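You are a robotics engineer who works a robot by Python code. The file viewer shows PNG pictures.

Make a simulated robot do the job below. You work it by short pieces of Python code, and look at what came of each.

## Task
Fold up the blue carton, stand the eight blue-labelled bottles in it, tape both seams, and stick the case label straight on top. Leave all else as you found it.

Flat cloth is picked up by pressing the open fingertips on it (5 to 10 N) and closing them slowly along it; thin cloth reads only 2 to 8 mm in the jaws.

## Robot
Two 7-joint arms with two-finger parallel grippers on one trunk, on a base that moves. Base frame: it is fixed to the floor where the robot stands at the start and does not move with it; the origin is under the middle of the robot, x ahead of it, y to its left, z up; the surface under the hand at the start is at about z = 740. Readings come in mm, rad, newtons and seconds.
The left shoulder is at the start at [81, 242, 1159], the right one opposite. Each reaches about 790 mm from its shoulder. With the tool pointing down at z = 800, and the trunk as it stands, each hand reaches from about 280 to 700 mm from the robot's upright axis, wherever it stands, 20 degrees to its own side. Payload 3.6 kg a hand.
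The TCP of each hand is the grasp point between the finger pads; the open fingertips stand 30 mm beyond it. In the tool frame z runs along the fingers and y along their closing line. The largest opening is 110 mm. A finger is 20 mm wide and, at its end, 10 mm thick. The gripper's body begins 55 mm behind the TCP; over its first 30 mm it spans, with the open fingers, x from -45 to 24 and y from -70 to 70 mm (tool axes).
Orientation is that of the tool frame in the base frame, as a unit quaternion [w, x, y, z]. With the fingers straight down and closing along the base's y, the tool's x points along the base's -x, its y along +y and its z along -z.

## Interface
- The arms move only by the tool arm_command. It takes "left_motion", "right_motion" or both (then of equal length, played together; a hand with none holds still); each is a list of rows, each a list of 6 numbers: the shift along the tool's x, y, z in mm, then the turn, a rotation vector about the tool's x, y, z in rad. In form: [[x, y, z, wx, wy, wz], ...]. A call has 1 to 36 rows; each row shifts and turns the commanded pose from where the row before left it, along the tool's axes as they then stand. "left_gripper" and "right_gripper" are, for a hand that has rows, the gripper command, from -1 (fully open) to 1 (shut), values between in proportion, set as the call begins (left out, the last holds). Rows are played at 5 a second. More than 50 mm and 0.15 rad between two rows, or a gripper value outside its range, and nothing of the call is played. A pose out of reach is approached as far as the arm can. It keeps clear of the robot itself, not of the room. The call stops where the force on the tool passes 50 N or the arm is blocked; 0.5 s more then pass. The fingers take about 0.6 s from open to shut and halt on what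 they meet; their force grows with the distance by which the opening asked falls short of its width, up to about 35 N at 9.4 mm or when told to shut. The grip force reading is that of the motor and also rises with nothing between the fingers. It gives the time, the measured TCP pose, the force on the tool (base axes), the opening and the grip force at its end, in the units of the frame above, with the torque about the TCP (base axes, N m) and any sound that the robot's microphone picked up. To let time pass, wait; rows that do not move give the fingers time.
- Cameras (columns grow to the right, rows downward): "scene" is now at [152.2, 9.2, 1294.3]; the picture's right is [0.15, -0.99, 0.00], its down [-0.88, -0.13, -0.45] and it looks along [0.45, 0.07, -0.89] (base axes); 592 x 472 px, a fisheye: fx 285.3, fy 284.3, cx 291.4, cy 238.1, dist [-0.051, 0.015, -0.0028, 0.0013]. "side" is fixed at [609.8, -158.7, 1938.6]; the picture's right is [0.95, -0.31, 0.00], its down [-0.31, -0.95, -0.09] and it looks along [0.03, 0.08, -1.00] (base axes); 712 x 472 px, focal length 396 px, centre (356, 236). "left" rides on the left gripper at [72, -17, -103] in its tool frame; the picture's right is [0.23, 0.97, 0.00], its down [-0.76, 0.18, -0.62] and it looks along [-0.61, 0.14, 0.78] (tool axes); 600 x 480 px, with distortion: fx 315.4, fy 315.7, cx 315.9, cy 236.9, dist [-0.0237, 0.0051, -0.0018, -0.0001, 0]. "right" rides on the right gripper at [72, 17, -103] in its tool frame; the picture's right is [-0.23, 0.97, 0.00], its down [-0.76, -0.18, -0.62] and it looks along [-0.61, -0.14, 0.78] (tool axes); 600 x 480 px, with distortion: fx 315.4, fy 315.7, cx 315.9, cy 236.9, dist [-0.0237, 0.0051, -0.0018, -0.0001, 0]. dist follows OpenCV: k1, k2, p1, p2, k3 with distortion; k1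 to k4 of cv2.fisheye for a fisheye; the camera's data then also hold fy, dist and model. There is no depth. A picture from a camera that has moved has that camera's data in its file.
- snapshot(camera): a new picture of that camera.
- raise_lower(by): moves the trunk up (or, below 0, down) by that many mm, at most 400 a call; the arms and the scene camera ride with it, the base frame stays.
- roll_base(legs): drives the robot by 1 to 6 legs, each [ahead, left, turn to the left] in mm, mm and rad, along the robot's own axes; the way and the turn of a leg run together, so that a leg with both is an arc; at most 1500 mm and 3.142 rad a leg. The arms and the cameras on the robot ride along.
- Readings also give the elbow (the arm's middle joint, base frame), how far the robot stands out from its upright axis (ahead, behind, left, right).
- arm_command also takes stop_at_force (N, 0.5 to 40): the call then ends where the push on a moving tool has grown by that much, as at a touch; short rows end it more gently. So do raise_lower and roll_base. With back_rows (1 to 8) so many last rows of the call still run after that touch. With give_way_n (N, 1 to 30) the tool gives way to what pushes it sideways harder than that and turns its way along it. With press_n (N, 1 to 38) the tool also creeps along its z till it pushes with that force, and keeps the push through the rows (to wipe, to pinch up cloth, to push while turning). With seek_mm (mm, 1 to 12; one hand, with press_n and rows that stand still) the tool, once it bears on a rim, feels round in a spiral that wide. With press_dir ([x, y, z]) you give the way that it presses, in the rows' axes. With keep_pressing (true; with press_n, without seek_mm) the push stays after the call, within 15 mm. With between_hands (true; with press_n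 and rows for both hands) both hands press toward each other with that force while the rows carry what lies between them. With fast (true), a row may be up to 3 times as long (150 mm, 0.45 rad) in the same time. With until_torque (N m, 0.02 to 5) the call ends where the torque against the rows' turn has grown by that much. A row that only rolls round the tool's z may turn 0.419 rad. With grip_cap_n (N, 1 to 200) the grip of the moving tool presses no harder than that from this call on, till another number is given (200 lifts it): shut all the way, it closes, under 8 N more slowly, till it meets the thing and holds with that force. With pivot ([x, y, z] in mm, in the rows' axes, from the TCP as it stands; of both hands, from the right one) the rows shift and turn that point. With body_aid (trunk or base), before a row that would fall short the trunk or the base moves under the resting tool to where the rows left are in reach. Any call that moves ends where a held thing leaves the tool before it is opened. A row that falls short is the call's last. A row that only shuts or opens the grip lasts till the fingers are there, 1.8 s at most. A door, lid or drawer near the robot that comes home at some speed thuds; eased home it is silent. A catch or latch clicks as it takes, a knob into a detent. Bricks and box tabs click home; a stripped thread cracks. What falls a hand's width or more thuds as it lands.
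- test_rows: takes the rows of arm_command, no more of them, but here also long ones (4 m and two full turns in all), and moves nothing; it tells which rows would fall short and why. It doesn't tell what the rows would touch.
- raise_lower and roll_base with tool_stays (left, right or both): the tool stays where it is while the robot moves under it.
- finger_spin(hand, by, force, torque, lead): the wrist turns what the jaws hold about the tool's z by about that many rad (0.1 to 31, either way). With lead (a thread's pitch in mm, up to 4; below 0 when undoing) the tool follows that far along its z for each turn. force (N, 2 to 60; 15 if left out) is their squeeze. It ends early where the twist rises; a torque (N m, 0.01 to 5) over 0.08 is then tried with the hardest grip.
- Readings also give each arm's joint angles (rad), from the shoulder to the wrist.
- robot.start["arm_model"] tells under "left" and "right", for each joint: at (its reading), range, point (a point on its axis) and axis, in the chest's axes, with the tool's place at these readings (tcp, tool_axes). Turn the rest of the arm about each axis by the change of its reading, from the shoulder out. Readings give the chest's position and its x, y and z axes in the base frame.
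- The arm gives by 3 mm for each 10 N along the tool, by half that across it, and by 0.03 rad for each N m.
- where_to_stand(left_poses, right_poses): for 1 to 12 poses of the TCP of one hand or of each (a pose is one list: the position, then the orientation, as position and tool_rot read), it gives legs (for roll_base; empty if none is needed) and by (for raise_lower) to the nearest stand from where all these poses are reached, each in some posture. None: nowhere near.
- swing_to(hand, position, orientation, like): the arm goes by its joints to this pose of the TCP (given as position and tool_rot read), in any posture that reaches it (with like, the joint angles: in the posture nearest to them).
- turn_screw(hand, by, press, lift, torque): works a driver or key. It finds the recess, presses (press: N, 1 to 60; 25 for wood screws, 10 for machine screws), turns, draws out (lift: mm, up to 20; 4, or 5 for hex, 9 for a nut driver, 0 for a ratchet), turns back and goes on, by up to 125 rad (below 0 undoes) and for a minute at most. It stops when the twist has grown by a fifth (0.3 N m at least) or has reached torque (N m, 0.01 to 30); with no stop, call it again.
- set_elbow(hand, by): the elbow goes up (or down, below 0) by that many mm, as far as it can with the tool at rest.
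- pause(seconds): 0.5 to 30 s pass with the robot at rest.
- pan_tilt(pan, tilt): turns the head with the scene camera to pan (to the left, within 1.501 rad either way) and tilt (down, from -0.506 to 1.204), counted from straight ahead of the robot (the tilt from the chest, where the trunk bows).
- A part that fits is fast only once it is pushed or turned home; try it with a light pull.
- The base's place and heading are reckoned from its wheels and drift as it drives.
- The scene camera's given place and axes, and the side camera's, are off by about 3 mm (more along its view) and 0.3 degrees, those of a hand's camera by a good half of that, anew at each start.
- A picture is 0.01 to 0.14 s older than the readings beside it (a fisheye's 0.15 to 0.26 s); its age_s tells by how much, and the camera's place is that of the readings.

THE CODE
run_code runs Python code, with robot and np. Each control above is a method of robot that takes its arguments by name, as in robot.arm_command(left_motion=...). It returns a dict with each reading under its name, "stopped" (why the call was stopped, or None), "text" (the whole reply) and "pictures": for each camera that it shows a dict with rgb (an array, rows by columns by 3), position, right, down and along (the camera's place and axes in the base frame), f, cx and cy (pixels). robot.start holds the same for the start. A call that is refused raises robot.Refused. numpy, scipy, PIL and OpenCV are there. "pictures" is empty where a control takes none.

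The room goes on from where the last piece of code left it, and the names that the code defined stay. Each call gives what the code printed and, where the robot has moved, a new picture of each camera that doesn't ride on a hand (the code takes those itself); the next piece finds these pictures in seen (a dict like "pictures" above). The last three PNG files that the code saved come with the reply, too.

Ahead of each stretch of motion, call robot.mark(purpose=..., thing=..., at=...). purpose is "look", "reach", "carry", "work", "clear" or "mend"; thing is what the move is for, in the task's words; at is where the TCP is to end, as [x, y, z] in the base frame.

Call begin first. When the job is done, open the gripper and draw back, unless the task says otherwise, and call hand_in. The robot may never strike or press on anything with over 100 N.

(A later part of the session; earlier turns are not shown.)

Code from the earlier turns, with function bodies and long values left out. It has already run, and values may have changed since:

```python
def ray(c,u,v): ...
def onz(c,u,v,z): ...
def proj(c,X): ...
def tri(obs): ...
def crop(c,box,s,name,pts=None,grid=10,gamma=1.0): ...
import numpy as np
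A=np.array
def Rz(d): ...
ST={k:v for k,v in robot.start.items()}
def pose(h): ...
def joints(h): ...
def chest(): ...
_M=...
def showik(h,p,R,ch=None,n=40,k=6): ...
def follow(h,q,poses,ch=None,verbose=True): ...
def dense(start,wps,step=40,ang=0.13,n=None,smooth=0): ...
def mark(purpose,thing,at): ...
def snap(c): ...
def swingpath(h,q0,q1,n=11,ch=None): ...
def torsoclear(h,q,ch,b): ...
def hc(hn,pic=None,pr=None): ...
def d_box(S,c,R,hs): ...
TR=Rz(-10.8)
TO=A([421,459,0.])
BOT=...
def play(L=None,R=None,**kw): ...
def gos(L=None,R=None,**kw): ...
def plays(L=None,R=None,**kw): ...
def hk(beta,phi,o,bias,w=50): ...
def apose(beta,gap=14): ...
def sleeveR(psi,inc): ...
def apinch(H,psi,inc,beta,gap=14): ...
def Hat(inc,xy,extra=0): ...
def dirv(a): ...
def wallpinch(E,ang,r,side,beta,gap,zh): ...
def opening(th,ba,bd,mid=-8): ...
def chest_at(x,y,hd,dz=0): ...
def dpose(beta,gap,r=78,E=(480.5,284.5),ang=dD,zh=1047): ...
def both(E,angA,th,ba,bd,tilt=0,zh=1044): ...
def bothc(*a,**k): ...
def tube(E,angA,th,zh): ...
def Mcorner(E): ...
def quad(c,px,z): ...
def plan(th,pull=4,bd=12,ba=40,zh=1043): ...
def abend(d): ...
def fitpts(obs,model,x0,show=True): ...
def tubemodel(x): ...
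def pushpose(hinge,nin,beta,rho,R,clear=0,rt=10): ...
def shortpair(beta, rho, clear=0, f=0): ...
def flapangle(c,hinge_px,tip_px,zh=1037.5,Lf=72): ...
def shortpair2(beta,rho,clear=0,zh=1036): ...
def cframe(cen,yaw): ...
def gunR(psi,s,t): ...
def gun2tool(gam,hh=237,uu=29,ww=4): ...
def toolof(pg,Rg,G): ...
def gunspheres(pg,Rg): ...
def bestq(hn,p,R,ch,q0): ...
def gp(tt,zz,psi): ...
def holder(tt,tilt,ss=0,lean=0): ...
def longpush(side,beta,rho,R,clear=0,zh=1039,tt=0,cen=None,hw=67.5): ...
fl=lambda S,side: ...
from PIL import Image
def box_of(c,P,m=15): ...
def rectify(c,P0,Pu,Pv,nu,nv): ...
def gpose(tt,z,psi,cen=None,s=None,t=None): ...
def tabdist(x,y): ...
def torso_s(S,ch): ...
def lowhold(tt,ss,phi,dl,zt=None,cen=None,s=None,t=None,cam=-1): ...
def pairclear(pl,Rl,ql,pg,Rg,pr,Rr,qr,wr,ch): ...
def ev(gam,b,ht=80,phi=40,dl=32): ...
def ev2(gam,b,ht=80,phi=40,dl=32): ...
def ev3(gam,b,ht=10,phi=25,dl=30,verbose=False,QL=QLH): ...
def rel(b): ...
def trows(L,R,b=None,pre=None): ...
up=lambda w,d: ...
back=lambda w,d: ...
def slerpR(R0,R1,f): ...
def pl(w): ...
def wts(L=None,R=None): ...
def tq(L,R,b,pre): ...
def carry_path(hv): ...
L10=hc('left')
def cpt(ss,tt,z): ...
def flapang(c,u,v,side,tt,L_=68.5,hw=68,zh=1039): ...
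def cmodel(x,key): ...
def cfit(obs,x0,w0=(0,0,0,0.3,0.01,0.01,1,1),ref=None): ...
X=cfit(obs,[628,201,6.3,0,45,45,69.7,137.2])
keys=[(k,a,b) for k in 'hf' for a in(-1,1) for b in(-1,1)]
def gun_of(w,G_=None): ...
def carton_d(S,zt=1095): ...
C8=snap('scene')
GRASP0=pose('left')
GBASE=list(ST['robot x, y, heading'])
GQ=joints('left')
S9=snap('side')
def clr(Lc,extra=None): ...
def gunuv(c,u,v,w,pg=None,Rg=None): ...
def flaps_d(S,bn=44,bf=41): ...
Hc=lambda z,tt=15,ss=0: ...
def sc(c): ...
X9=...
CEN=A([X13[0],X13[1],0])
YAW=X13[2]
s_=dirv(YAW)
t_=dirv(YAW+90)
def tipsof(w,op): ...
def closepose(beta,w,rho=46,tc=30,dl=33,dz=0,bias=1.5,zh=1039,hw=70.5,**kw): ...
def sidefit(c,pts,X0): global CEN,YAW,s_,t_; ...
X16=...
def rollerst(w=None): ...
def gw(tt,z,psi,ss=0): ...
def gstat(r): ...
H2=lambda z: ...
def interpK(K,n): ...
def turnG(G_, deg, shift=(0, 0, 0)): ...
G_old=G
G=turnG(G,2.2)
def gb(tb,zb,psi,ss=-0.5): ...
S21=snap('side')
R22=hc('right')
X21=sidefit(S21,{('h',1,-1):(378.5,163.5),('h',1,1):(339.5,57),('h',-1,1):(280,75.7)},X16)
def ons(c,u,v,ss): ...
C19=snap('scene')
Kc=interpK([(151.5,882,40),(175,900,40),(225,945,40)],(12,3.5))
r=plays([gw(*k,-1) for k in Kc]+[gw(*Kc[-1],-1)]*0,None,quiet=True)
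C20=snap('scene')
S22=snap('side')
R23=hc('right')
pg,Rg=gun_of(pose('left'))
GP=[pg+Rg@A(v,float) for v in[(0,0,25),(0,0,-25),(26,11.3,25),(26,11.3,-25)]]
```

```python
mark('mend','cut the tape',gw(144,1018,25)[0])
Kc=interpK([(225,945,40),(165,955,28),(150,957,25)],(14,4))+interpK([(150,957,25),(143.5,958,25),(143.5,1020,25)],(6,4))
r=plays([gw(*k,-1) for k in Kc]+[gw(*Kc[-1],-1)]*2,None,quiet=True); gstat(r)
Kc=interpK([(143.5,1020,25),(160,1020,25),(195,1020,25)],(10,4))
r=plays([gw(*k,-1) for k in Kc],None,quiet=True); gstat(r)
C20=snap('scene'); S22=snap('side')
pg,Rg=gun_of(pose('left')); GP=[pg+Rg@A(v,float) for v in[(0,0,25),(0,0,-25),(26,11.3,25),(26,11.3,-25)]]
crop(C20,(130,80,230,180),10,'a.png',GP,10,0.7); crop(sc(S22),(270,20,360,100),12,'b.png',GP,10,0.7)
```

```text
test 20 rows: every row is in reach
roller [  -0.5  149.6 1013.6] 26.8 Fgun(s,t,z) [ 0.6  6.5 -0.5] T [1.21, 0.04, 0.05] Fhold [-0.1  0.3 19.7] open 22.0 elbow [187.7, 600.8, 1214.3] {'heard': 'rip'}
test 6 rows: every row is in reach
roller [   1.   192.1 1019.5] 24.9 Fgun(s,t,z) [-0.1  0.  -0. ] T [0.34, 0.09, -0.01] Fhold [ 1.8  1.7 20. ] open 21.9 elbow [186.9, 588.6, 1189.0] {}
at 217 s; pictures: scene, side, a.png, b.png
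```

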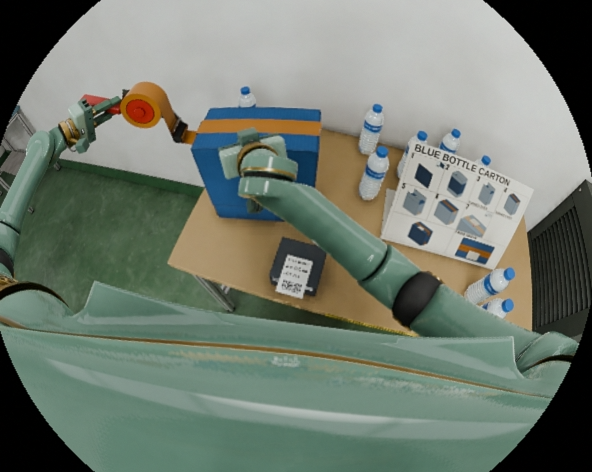

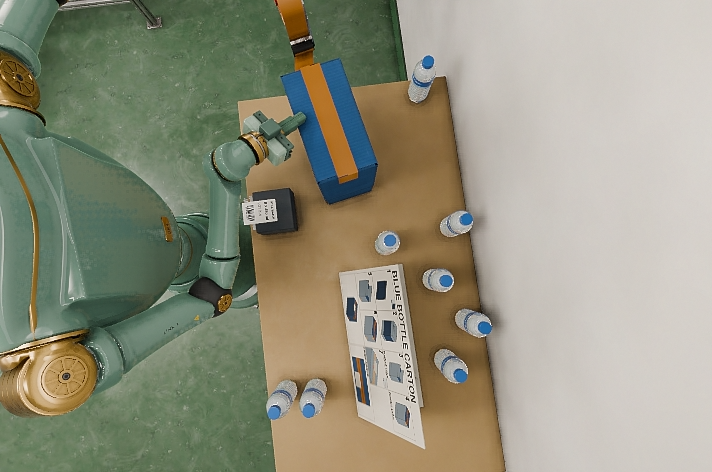

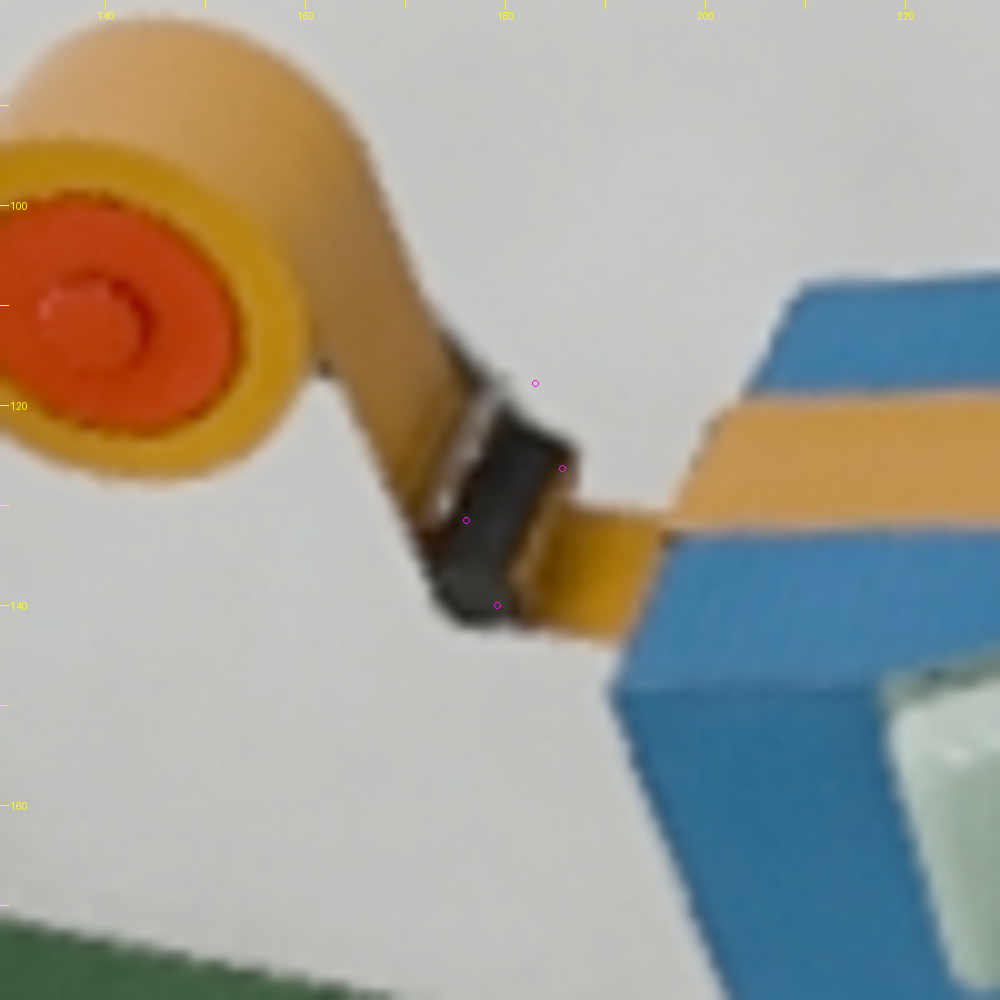

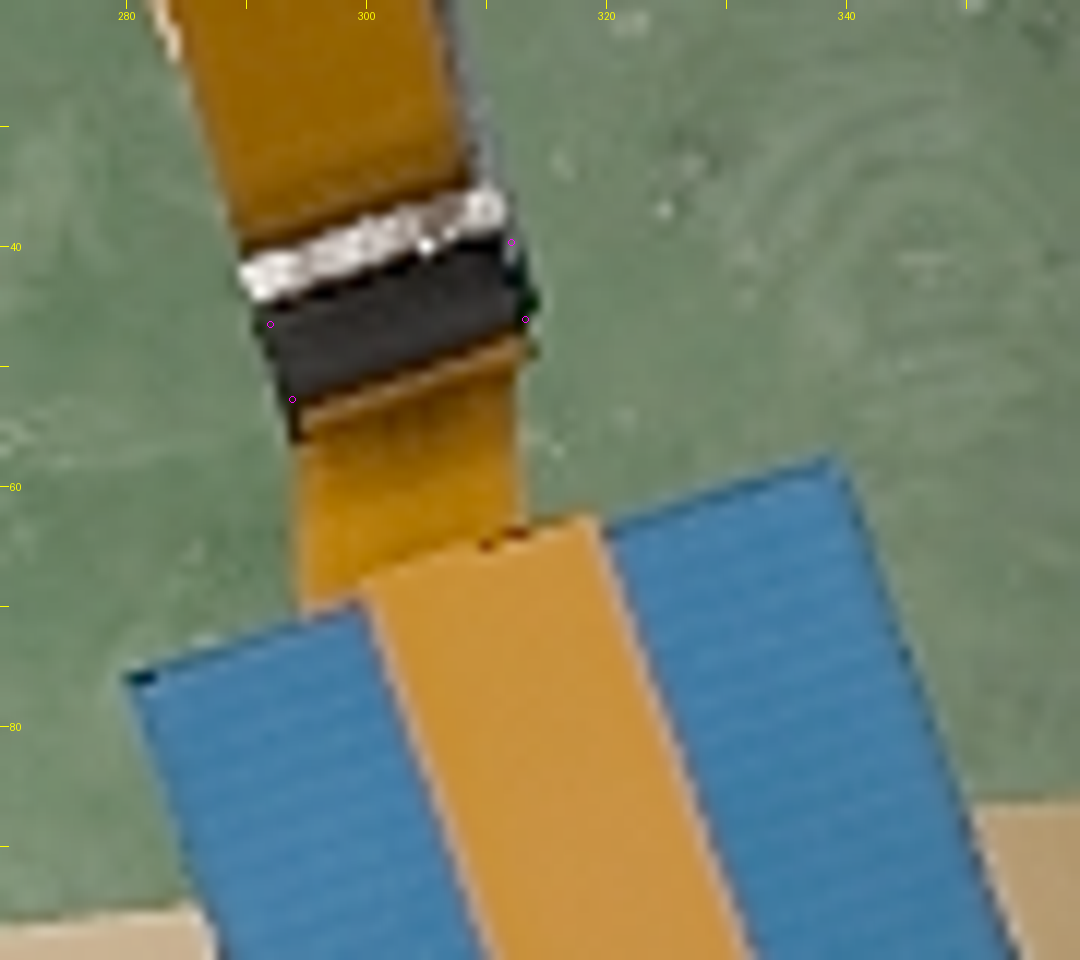

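```python
for ss in(-26,-32,-38): print(ss,ons(C20,183.5,142.5,ss),ons(C20,192,144,ss))
mark('work','cut the tape',gw(151.5,885,39.5)[0])
Kc=interpK([(195,1020,25),(172,995,45),(156,984,52)],(10,4))+interpK([(156,984,52),(152.5,975,52),(151.5,960,47.5),(151.5,945,44)],(5,2.5))
r=plays([gw(*k,-4) for k in Kc]+[gw(*Kc[-1],-4)]*2,None,quiet=True); gstat(r)
```

```text
-26 [ 182.1 1012.4] [ 161.4 1006.2]
-32 [ 178.3 1018.2] [ 157.8 1012.1]
-38 [ 174.5 1024. ] [ 154.3 1017.9]
test 17 rows: every row is in reach
roller [ -2.3 151.  947.7] 43.7 Fgun(s,t,z) [-0.2  9.5  6.8] T [0.19, 0.16, -0.09] Fhold [ 0.2 -0.4 18.9] open 21.9 elbow [196.2, 602.4, 1239.1] {'heard': 'snap'}
at 220 s; pictures: scene, side
```

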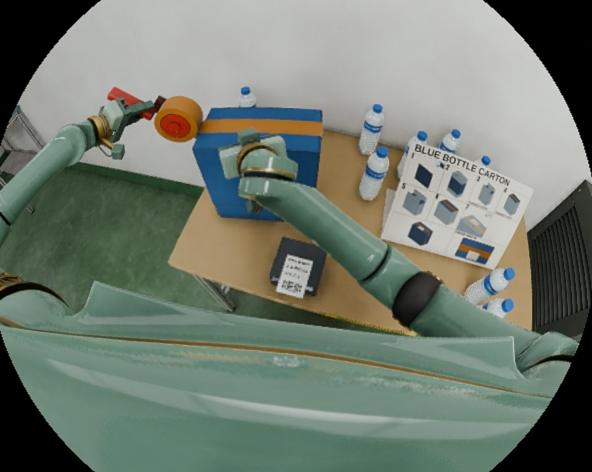

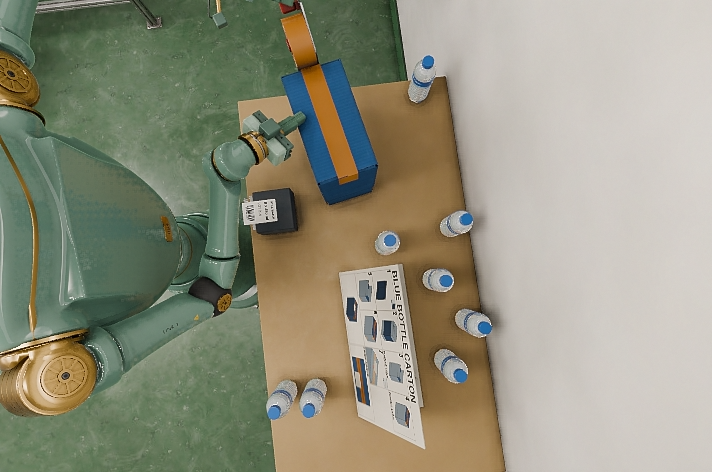

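```python
mark('clear','tape gun',gw(235,1040,60)[0])
Kc=interpK([(151.5,945,44),(170,955,45),(235,1040,60)],(16,5))
r=plays([gw(*k,-4) for k in Kc],None,quiet=True); gstat(r)
C21=snap('scene'); S23=snap('side'); R24=hc('right'); L17=hc('left')
pg,Rg=gun_of(pose('left')); GP=[pg+Rg@A(v,float) for v in[(0,0,25),(0,0,-25),(26,11.3,25),(26,11.3,-25)]]
crop(C21,(110,60,240,180),8,'a.png',GP,10,0.7); crop(sc(S23),(265,0,400,215),5,'b.png',GP,10,0.7)
Image.fromarray(R24['rgb'][::-1,::-1][180:,:250]).resize((875,1050),Image.BICUBIC).save('c.png')
```

```text
test 9 rows: every row is in reach
roller [  -2.5  232.9 1039.1] 59.9 Fgun(s,t,z) [-0.2 -0.4 -0. ] T [0.24, 0.08, -0.03] Fhold [ 0.3 -0.5 19.3] open 21.9 elbow [194.9, 611.2, 1285.1] {}
at 223 s; pictures: scene, side, a.png, b.png, c.png
```

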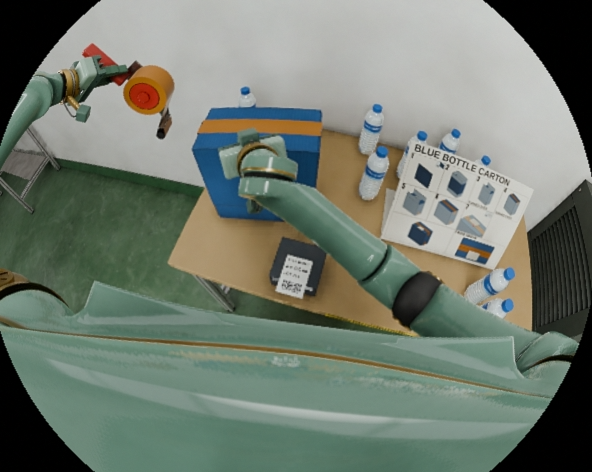

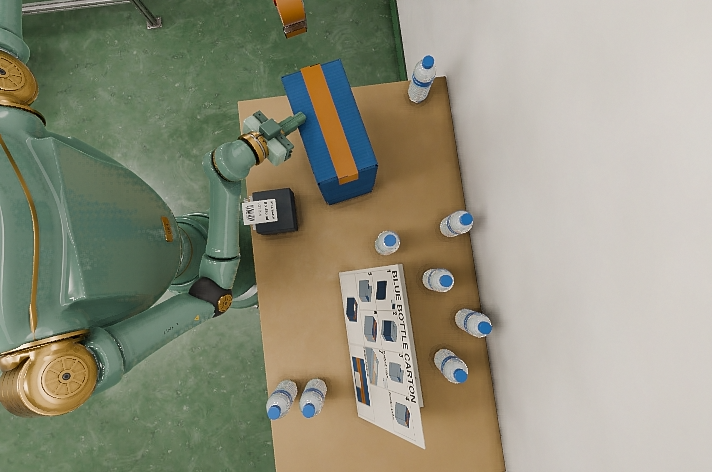

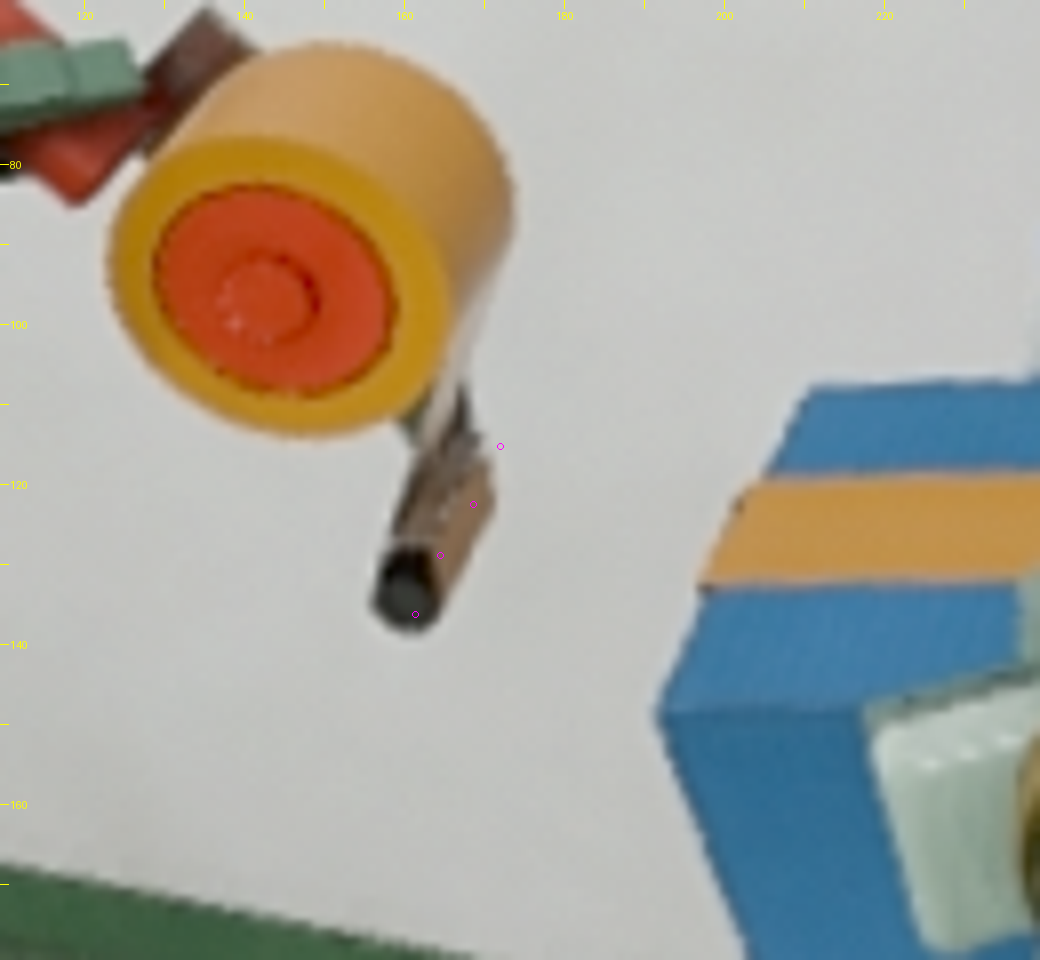

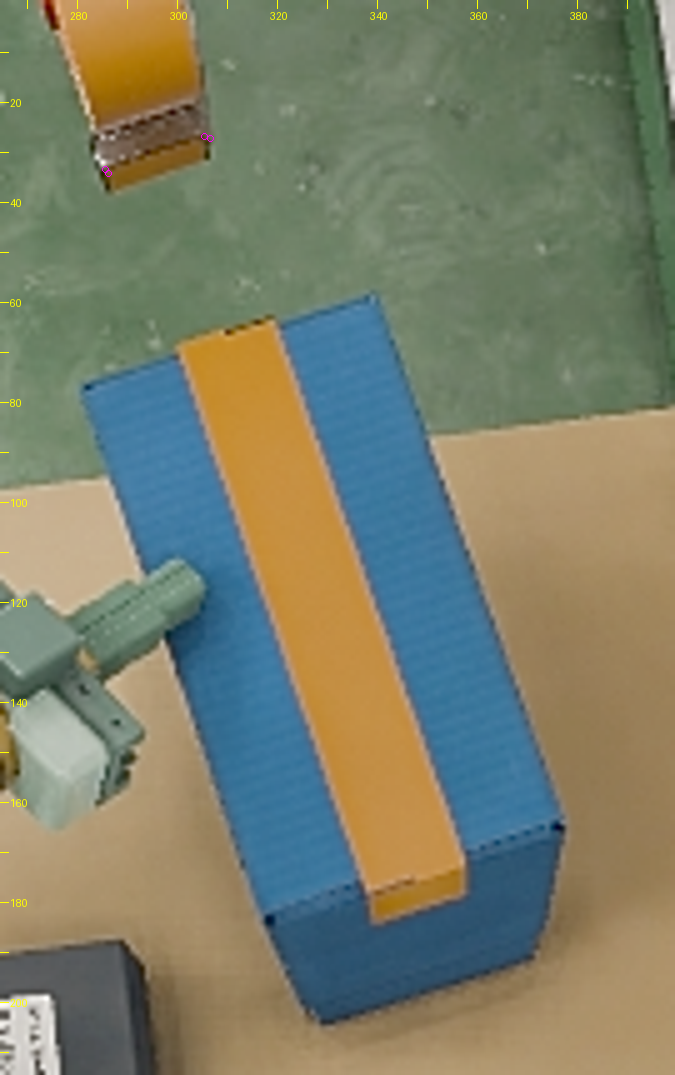

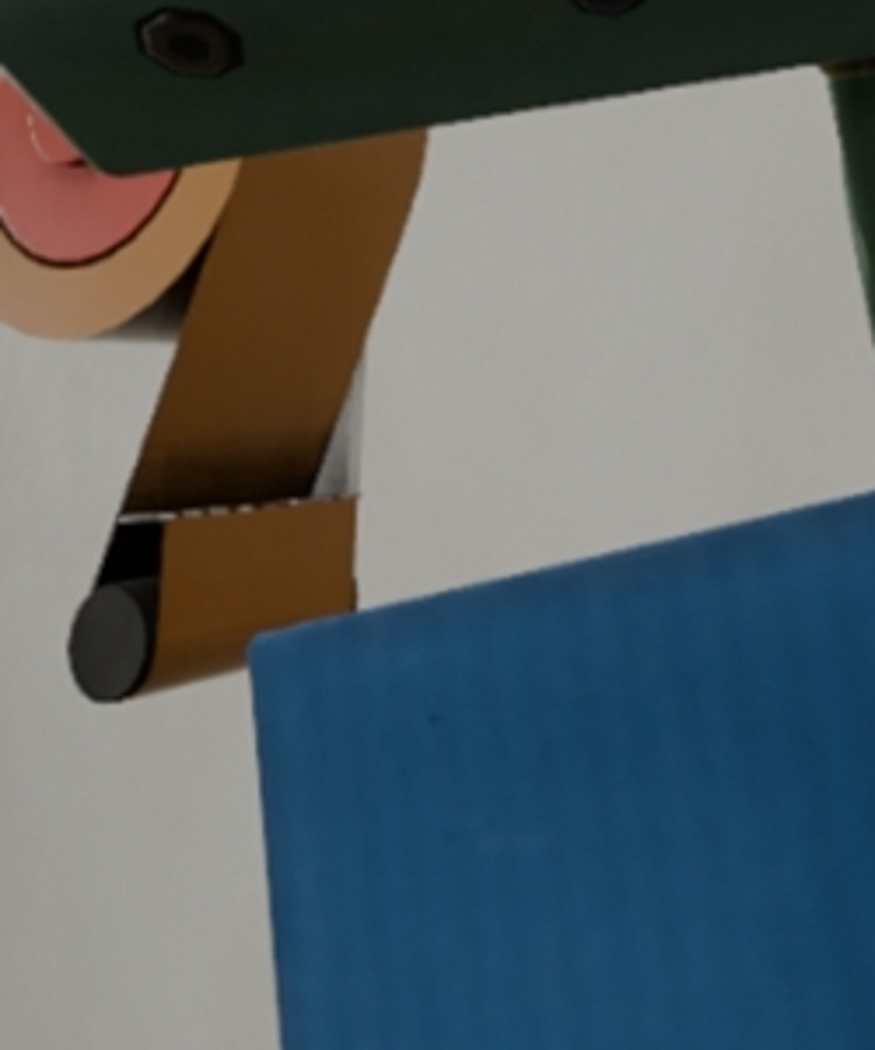

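```python
def inframe(p,Xf): 
    C=A([Xf[0],Xf[1],0]); return A([(p-C)@dirv(Xf[2]),(p-C)@dirv(Xf[2]+90),p[2]]).round(1)
for z in(1008,1016,1024):
    print(z,'L10',[inframe(onz(L10,u,v,z),X) for u,v in[(325,95),(346,2),(482,163),(553,48)]],'S9',[inframe(onz(sc(S9),u,v,z),X9) for u,v in[(297,98),(315,91),(320,147.5),(339,140)]])
# bottles: side + scene triangulation
Cb,Sb=snap('scene'),snap('side')
crop(Sb,(360,40,500,400),3,'a.png',[[x,y,940] for x,y in BOT.values()],20)
crop(C8,(300,70,500,330),4.5,'b.png',[[x,y,940] for x,y in BOT.values()],20)
print(ST['stands out'])
```

```text
1008 L10 [array([  46.7,  -80.7, 1008. ]), array([ -20.8,  -79.7, 1008. ]), array([  47.2,   61.1, 1008. ]), array([ -24.7,   64.5, 1008. ])] S9 [array([ -16.5,   78.7, 1008. ]), array([  30.5,   75.6, 1008. ]), array([ -18.8,  -57.1, 1008. ]), array([  30.3,  -60.3, 1008. ])]
1016 L10 [array([  44.5,  -75.1, 1016. ]), array([ -20.8,  -74.1, 1016. ]), array([  45.,   62., 1016.]), array([ -24.5,   65.3, 1016. ])] S9 [array([ -16.9,   75. , 1016. ]), array([  29.7,   71.9, 1016. ]), array([ -19.2,  -59.7, 1016. ]), array([  29.5,  -62.9, 1016. ])]
1024 L10 [array([  42.3,  -69.5, 1024. ]), array([ -20.7,  -68.5, 1024. ]), array([  42.8,   62.9, 1024. ]), array([ -24.3,   66.1, 1024. ])] S9 [array([ -17.3,   71.2, 1024. ]), array([  28.9,   68.2, 1024. ]), array([ -19.6,  -62.2, 1024. ]), array([  28.7,  -65.4, 1024. ])]
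[565.0, 309.0, 613.0, 302.0]
at 223 s; pictures: a.png, b.png
```

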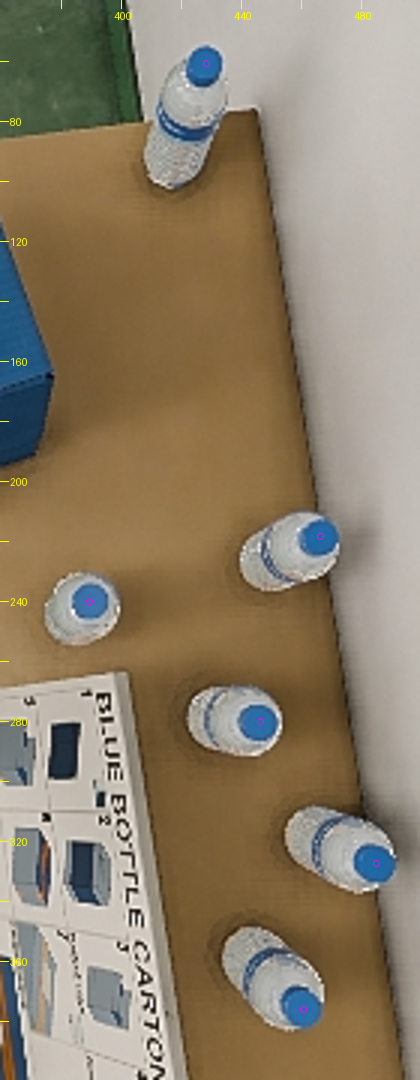

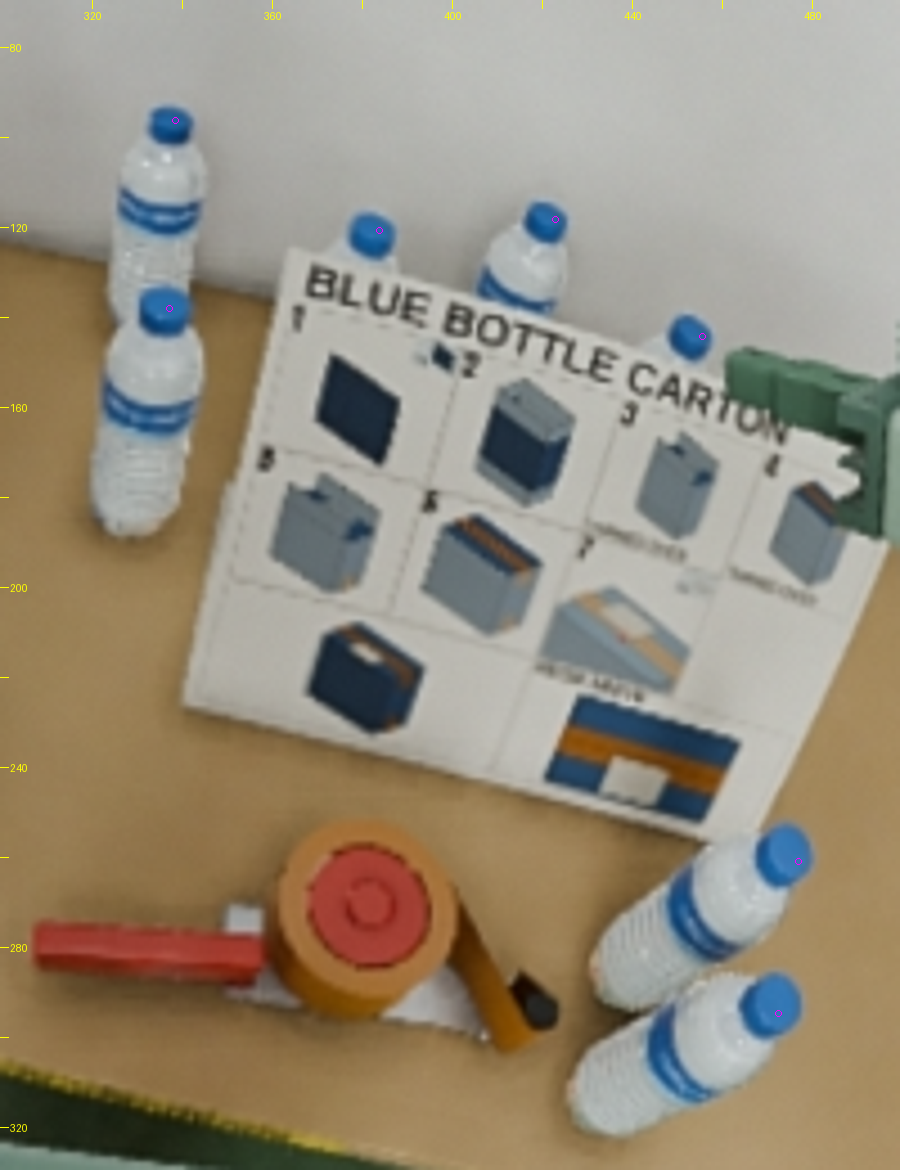

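```python
import os
cs=sc() if False else None
import inspect
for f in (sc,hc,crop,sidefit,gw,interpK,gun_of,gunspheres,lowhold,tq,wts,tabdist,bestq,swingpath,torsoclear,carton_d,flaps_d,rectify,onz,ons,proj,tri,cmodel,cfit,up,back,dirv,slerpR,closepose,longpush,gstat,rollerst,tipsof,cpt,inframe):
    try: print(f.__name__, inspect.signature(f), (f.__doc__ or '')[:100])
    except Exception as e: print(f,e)
print(ST.keys())
```

```text
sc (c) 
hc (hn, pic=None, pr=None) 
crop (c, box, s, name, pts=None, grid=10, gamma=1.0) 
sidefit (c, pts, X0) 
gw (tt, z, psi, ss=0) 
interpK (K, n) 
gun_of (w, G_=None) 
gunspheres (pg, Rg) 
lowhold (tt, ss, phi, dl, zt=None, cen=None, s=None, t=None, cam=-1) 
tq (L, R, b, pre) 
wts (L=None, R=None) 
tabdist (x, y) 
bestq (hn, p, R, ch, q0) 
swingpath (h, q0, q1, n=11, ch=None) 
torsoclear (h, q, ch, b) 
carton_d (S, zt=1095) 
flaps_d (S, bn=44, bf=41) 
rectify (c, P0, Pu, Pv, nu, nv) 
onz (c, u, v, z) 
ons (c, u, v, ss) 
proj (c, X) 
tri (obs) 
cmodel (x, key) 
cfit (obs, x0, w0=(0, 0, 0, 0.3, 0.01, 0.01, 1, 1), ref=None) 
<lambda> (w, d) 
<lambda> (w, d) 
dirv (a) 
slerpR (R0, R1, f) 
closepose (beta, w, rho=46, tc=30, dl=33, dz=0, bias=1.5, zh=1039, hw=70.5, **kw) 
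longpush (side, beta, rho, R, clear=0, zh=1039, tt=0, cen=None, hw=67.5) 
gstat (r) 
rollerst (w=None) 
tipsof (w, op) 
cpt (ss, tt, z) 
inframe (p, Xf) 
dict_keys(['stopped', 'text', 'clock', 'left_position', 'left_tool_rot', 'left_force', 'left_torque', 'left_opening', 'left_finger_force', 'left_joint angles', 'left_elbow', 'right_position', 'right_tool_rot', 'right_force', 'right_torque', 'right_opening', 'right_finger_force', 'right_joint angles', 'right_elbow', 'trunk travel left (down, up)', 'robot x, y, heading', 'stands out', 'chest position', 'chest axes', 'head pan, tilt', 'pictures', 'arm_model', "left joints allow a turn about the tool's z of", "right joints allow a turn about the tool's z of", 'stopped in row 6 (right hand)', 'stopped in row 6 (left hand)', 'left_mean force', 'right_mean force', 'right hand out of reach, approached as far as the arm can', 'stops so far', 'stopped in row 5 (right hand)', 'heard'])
at 223 s; pictures: none, as the robot has not moved
```

```python
from PIL import Image
cS=sc(snap('side')); cC=snap('scene')
Image.fromarray(cS['rgb']).resize((1424,944),Image.LANCZOS).save('a.png')
Image.fromarray(cC['rgb']).resize((1184,944),Image.LANCZOS).save('b.png')
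cl=snap('left'); cr=snap('right')
Image.fromarray(np.concatenate([cl['rgb'],cr['rgb']],1)).save('c.png')
for h in ('left','right'):
    print(h,pose(h)[0],'\n',pose(h)[1],joints(h),ST[h+'_elbow'],ST[h+'_opening'])
print(ST['robot x, y, heading'],ST['chest position'],ST['trunk travel left (down, up)'],ST['stands out'],ST['head pan, tilt'])
print(G, GRASP0, GBASE, GQ)
for h in('left','right'): print(_M[h]['rg'].T)
```

```text
left [ 632.5  494.4 1232.6] 
 [[-0.53 -0.03  0.85]
 [-0.44  0.86 -0.25]
 [-0.73 -0.5  -0.47]] [ 0.65  1.45 -0.48  1.82  1.59 -0.73  0.9 ] [194.9, 611.2, 1285.1] 21.9
right [ 577.1  203.3 1060.5] 
 [[-0.38 -0.44  0.81]
 [-0.17  0.9   0.4 ]
 [-0.91  0.02 -0.42]] [ 0.61 -0.13 -1.03  1.57  0.07 -1.2   1.07] [291.7, -119.0, 1061.5] 0.0
[82.1, 67.8, -0.042] [101.5, 66.7, 1314.4] [-426.0, 337.0] [565.0, 309.0, 613.0, 302.0] [0.145, 1.103]
(array([ 36.5, 202.5,  11. ]), array([[ 0.  , -1.  ,  0.  ],
       [-0.84,  0.  , -0.54],
       [ 0.54,  0.  , -0.84]])) (array([ 385.8, -162.4,  779.6]), array([[ 0.01, -1.  , -0.  ],
       [-0.82, -0.01, -0.57],
       [ 0.57,  0.01, -0.82]])) [55.7, -46.2, -0.052] [ 0.43  0.06 -1.1   1.22  1.02 -1.    2.7 ]
[[-1.15 -0.4  -2.57  0.03 -2.86 -2.86 -3.  ]
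 [ 2.97  2.57  2.57  2.51  2.86  2.86  3.  ]]
[[-1.15 -0.4  -2.57  0.03 -2.86 -2.86 -3.  ]
 [ 2.97  2.57  2.57  2.51  2.86  2.86  3.  ]]
at 223 s; pictures: a.png, b.png, c.png
```

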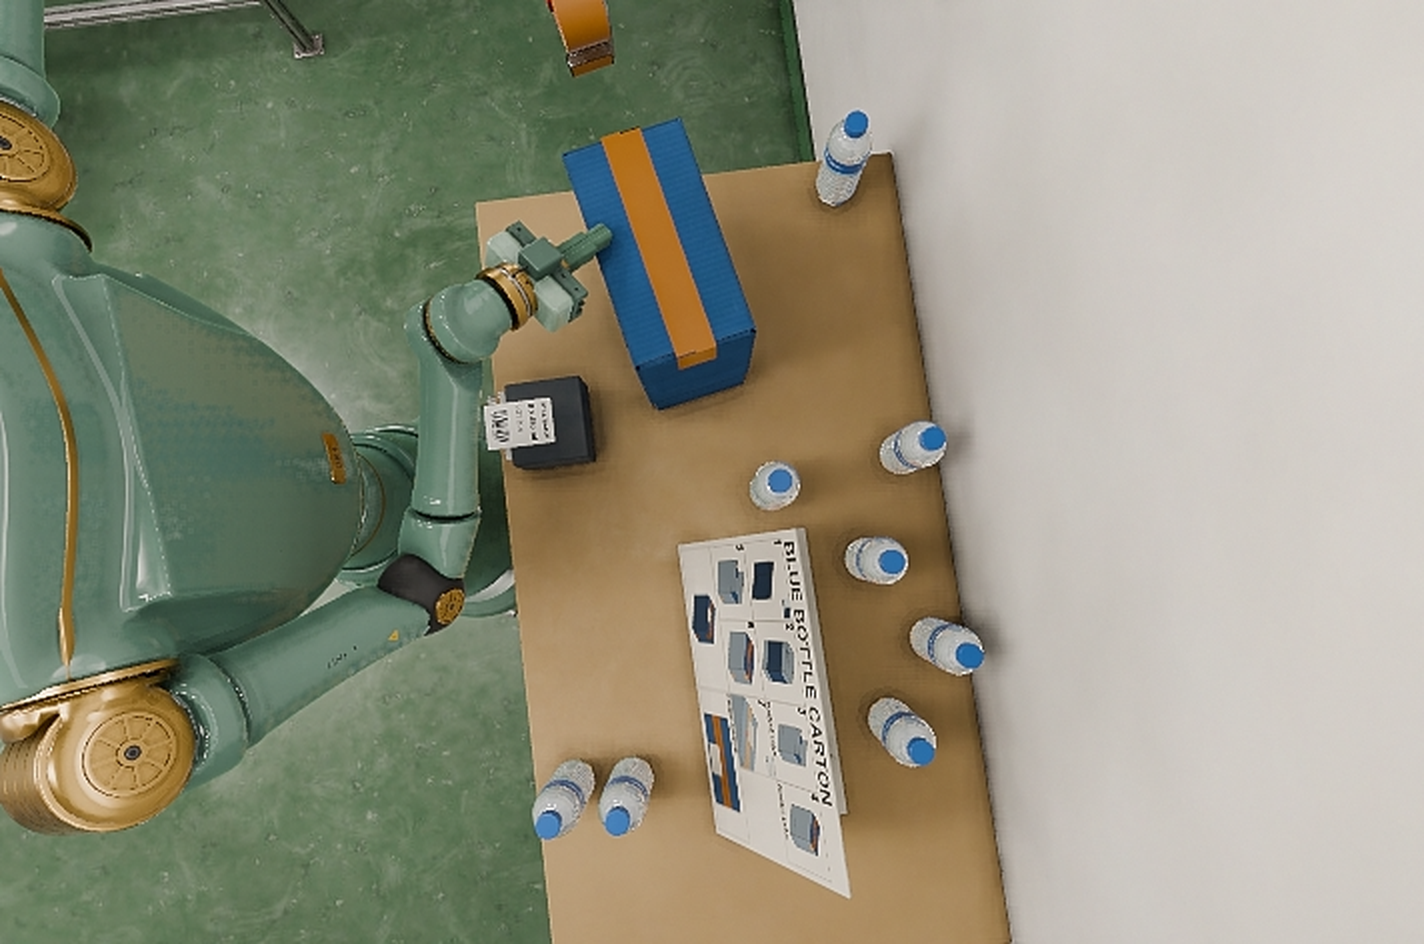

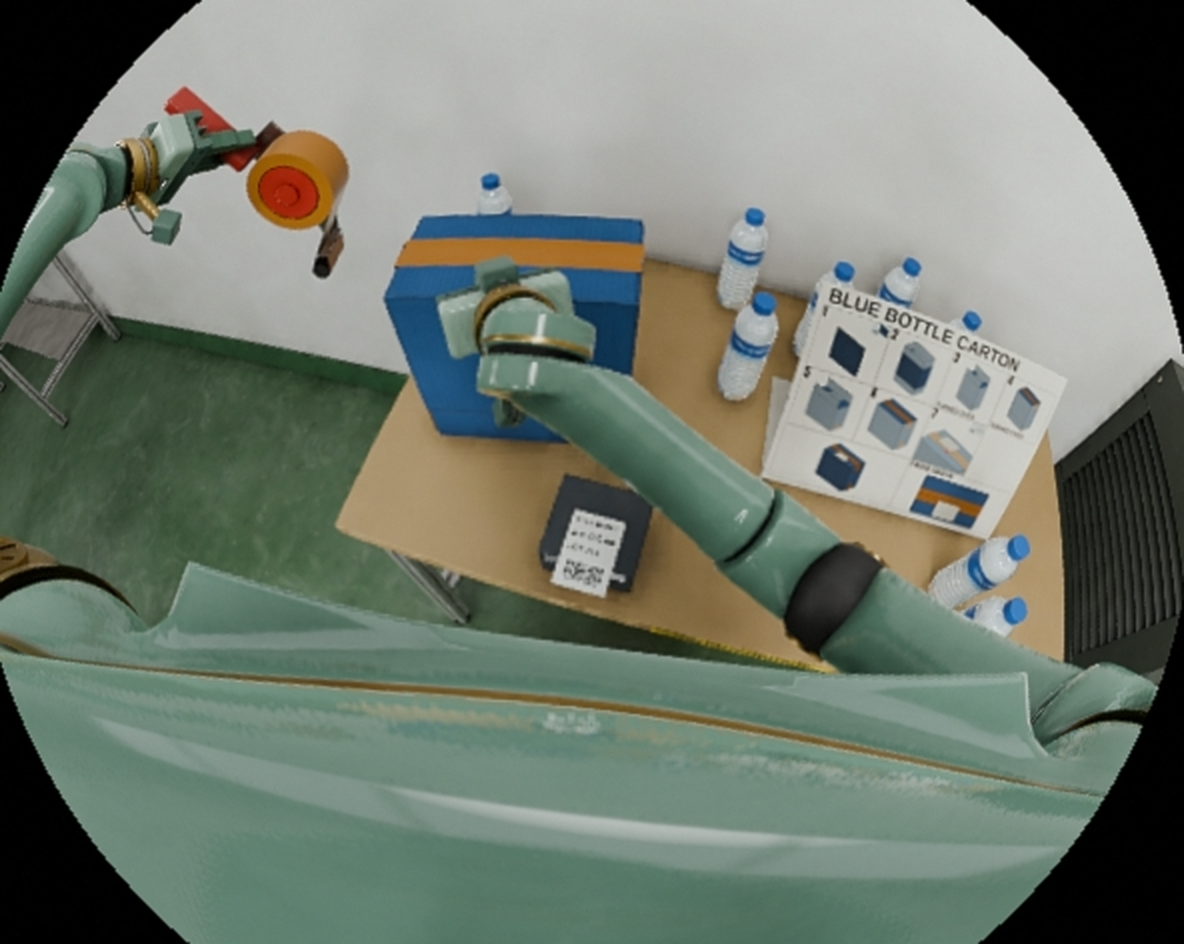

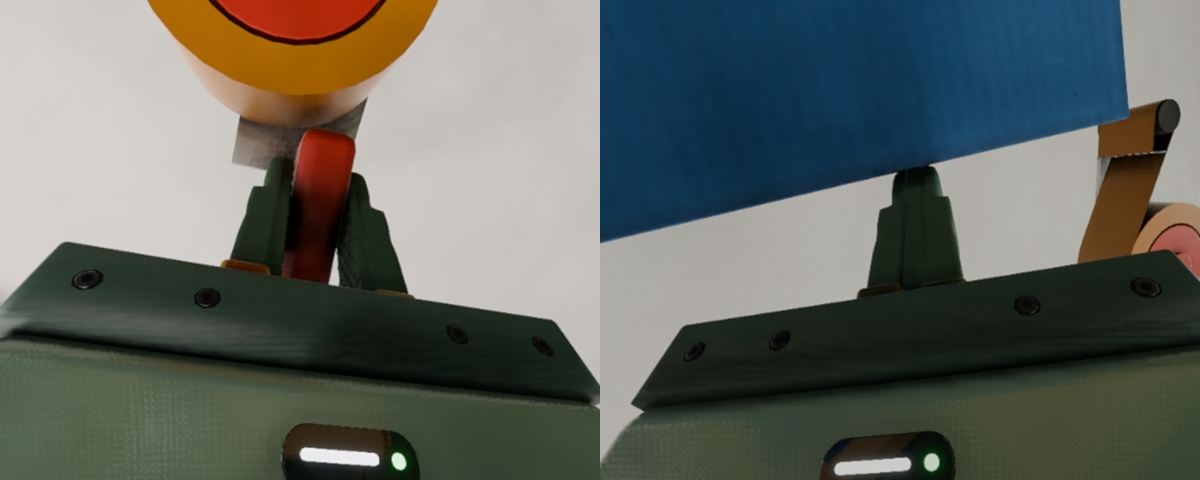

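```python
import time
S=gunspheres(A([0,0,0.]),np.eye(3)); print(S)
print(gun_of(pose('left')))
print(gun_of(GRASP0,G_old))
print(CEN,YAW,s_,t_)
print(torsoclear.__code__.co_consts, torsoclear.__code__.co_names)
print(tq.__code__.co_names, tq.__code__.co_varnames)
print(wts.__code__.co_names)
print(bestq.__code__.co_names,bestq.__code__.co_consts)
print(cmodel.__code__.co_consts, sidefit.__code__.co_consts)
print(X21)
```

```text
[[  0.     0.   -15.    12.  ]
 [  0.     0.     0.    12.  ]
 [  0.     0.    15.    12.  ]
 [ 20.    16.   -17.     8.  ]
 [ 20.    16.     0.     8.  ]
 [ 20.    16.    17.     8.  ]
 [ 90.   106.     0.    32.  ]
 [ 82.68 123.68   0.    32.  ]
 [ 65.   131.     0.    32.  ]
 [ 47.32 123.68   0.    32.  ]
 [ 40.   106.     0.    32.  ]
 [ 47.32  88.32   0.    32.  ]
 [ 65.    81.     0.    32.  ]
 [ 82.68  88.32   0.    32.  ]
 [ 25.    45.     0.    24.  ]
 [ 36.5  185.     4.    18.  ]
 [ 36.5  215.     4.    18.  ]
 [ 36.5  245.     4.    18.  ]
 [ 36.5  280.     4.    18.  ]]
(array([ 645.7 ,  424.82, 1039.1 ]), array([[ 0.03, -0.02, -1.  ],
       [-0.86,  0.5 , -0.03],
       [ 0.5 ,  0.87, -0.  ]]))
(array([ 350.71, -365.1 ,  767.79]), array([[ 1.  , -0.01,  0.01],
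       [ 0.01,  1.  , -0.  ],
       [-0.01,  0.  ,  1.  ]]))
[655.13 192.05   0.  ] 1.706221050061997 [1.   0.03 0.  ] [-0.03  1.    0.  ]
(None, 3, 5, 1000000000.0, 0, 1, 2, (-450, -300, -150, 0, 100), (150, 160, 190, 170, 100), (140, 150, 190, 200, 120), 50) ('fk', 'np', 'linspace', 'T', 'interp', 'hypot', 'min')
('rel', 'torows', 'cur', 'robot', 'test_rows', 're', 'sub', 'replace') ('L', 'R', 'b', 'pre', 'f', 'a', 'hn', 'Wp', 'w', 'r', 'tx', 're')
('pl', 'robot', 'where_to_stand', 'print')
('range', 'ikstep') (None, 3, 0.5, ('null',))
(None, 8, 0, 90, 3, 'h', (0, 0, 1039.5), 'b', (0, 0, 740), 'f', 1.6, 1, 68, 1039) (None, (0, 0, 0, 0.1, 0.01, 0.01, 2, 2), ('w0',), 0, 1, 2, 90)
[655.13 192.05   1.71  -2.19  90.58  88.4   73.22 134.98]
at 223 s; pictures: none, as the robot has not moved
```

```python
def gunhand(x,y,yaw,z=768.):
    Rg=Rz(yaw); pg=A([x,y,z]); return pg+Rg@G[0],Rg@G[1]
def tabmarg(S):
    l=(S[:,:3]-TO)@TR
    return np.minimum(l[:,0],-l[:,1])
cands=[]
cartonbox=lambda S,c=(655,189),yaw=1.7: d_box(S,A([c[0],c[1],890.]),Rz(yaw),A([74,138,150]))
for yaw in range(-180,180,10):
    best=None
    for x in range(380,760,10):
        for y in range(140,480,10):
            S=gunspheres(A([x,y,768.]),Rz(yaw))
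            m=tabmarg(S)
            dd=d_box(S,A([433,78,777.]),TR,A([56,60,38])); dc=cartonbox(S)
            sc_=min(dd,dc,(m-S[:,3])[:15].min()+10,m[15:].min()+30)
            if best is None or sc_>best[0]: best=(sc_,x,y,dd,dc,(m-S[:,3])[:15].min(),m[15:].min())
    cands.append((yaw,)+best)
    print(yaw,np.round(best))
```

```text
-180 [ 16. 570. 400.  17.  16.  18. 156.]
-170 [ 23. 530. 390.  23.  23.  35. 152.]
-160 [ 21. 480. 400.  24.  23.  11. 132.]
-150 [ 10. 440. 360.  14.  17.   0. 130.]
-140 [  4. 410. 330.   8.   4.  -2. 134.]
-130 [  8. 750. 140. 239.   8. 240. 374.]
-120 [ 24. 750. 370. 281.  25.  14. 121.]
-110 [ 26. 750. 360. 298.  26.  24. 101.]
-100 [ 28. 750. 360. 319.  28.  24.  68.]
-90 [ 28. 750. 360. 331.  28.  23.  19.]
-80 [ 15. 750. 340. 317.  15.  23. -10.]
-70 [ 12. 750. 300. 293.  12.  40. -17.]
-60 [ 11. 750. 250. 268.  11.  67. -12.]
-50 [ 10. 750. 210. 252.  10.  85. -11.]
-40 [ 14. 390. 210.  51.  14.   4.  24.]
-30 [ 20. 390. 180.  21.  24.  10.  27.]
-20 [ 26. 400. 190.  32.  26.  18.  -2.]
-10 [ 24. 410. 180.  24.  30.  29.  -4.]
0 [ 24. 410. 180.  24.  46.  29.  -6.]
10 [ 26. 430. 180.  28.  45.  29.  -4.]
20 [ 20. 470. 170.  25.  27.  48. -10.]
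30 [ 10. 500. 150.  11.  19.  59. -20.]
40 [  3. 530. 140.  22.  10.  69. -27.]
50 [ -0. 560. 140.  50.   1.  79. -30.]
60 [-10. 580. 140.  55. -10.  82. -36.]
70 [-20. 590. 140.  53. -20.  75. -45.]
80 [-19. 640. 320. 223. -19. -25. -39.]
90 [ -9. 650. 330. 202.  -9. -17. -33.]
100 [  1. 650. 340. 163.   1.  -5. -27.]
110 [  9. 650. 350. 124.   9.   6. -14.]
120 [ 20. 640. 370.  97.  20.  10.  -4.]
130 [ 25. 610. 380.  64.  25.  26.  -5.]
140 [ 29. 600. 390.  34.  29.  22.  20.]
150 [ 19. 610. 400.  19.  23.  11.  70.]
160 [ 10. 560. 420.  11.  59.   0.  63.]
170 [  5. 580. 420.   5.  23.  -3. 130.]
at 223 s; pictures: none, as the robot has not moved
```

```python
qL=joints('left'); ch=chest()
for yaw,x,y in((-30,390,180),(-20,400,190),(-10,410,180),(0,410,180),(10,430,180),(20,470,170)):
    P=gunhand(x,y,yaw); print('yaw',yaw,P[0])
    H=up(P,120)
    path=dense(pose('left'),[H,P],40,0.1)
    follow('left',qL,path,ch)
    showik('left',*P,ch,k=4)
```

```text
yaw -30 [522.86 337.12 779.  ]
   left err 0.0 0.000 minmarg [1.81 0.84 1.57 0.52 0.71 1.15 1.18] end [ 0.74  0.44 -0.85  0.56  1.93 -1.63  1.38] jump 0.31
   left [ 0.69  0.38 -0.57  0.56  1.71 -1.73  1.4 ] marg 0.79 elbow [ 329.  402. 1090.]
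   left [ 0.65  0.21  0.13  0.56  1.14 -1.93  1.37] marg 0.61 elbow [ 327.  367. 1077.]
   left [ 0.78  0.    1.04  0.56  0.23 -1.95  1.12] marg 0.41 elbow [ 350.  325. 1090.]
   left [ 0.9  -0.03  1.5   0.56 -0.28 -1.84  0.96] marg 0.37 elbow [ 366.  317. 1107.]
yaw -20 [503.56 367.8  779.  ]
   left err 0.0 0.000 minmarg [1.75 1.   1.64 0.63 0.72 1.28 1.12] end [ 0.6   0.6  -0.81  0.79  1.97 -1.53  1.52] jump 0.24
   left [ 0.56  0.56 -0.64  0.79  1.86 -1.61  1.54] marg 0.96 elbow [ 289.  451. 1085.]
   left [ 0.48  0.28  0.14  0.79  1.31 -1.97  1.54] marg 0.68 elbow [ 284.  390. 1053.]
   left [ 0.78  0.68 -1.32  0.79 -1.58  1.31 -2.47] marg 0.53 elbow [ 315.  473. 1123.]
   left [ 0.73 -0.05  1.19  0.79  0.24 -2.04  1.14] marg 0.36 elbow [ 335.  312. 1076.]
yaw -10 [481.11 373.09 779.  ]
   left err 0.0 0.000 minmarg [1.62 1.11 1.68 0.59 0.77 1.48 1.03] end [ 0.47  0.73 -0.81  1.03  1.97 -1.35  1.66] jump 0.19
   left [ 0.44  0.7  -0.72  1.03  1.93 -1.4   1.67] marg 0.93 elbow [ 252.  489. 1089.]
   left [ 0.63  0.8  -1.18  1.03 -1.6   1.17 -2.21] marg 0.79 elbow [ 277.  507. 1121.]
   left [ 0.3   0.33  0.09  1.03  1.45 -1.9   1.73] marg 0.74 elbow [ 234.  408. 1036.]
   left [ 0.73 -0.15  1.39  1.03  0.18 -2.07  1.13] marg 0.25 elbow [ 330.  282. 1073.]
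yaw 0 [446.5 382.5 779. ]
   left err 0.0 0.000 minmarg [1.47 1.08 1.7  0.53 0.84 1.74 0.95] end [ 0.32  0.87 -0.82  1.25  1.96 -1.11  1.76] jump 0.17
   left [ 0.41  0.91 -0.99  1.25 -1.65  1.02 -1.97] marg 1.03 elbow [ 227.  535. 1121.]
   left [ 0.31  0.86 -0.79  1.25  1.95 -1.13  1.76] marg 0.91 elbow [ 214.  526. 1106.]
   left [ 0.1   0.4   0.09  1.25  1.52 -1.78  1.86] marg 0.80 elbow [ 177.  428. 1028.]
   left [ 0.98 -0.17  1.97  1.25  1.67  1.84  2.74] marg 0.23 elbow [ 371.  270. 1116.]
yaw 10 [430.78 385.76 779.  ]
   left err 0.0 0.000 minmarg [1.39 1.05 1.69 0.48 0.92 1.91 0.83] end [ 0.24  0.95 -0.85  1.37  1.93 -0.89  1.86] jump 0.16
   left [ 0.54  1.03 -1.34  1.36 -1.32  0.67 -1.78] marg 1.22 elbow [ 232.  557. 1154.]
   left [ 0.23  0.95 -0.84  1.36 -1.69  0.9  -1.76] marg 1.17 elbow [ 195.  545. 1120.]
   left [ 0.26  0.96 -0.88  1.37  1.94 -0.88  1.85] marg 0.92 elbow [ 198.  547. 1124.]
   left [-0.02  0.38  0.15  1.37  1.48 -1.68  1.96] marg 0.78 elbow [ 143.  426. 1024.]
yaw 20 [435.04 372.77 779.  ]
   left err 0.0 0.000 minmarg [1.36 1.05 1.69 0.44 1.07 1.95 0.58] end [ 0.21  0.96 -0.87  1.44  1.79 -0.73  2.07] jump 0.16
   left [ 0.59  1.05 -1.46  1.44 -1.31  0.45 -1.48] marg 1.10 elbow [ 236.  559. 1160.]
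   left [ 0.17  0.94 -0.79  1.44 -1.78  0.77 -1.47] marg 1.09 elbow [ 184.  545. 1116.]
   left [ 0.36  1.01 -1.1   1.44  1.88 -0.61  2.01] marg 0.98 elbow [ 209.  555. 1138.]
   left [-0.06  0.3   0.2   1.44  1.38 -1.6   2.08] marg 0.71 elbow [ 128.  407. 1016.]
at 223 s; pictures: none, as the robot has not moved
```

```python
crop(cS,(270,45,390,215),8,'a.png',grid=10)
crop(cC,(185,95,335,230),8,'b.png',grid=10)
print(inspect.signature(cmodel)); 
for a in(-1,1):
    for b in(-1,1): print(a,b,cmodel(X21,('h',a,b)),proj(cS,cmodel(X21,('h',a,b))))
```

```text
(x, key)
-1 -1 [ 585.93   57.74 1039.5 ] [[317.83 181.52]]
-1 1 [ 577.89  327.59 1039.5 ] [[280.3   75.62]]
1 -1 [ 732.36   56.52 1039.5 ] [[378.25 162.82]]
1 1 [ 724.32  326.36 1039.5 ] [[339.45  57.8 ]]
at 223 s; pictures: a.png, b.png
```

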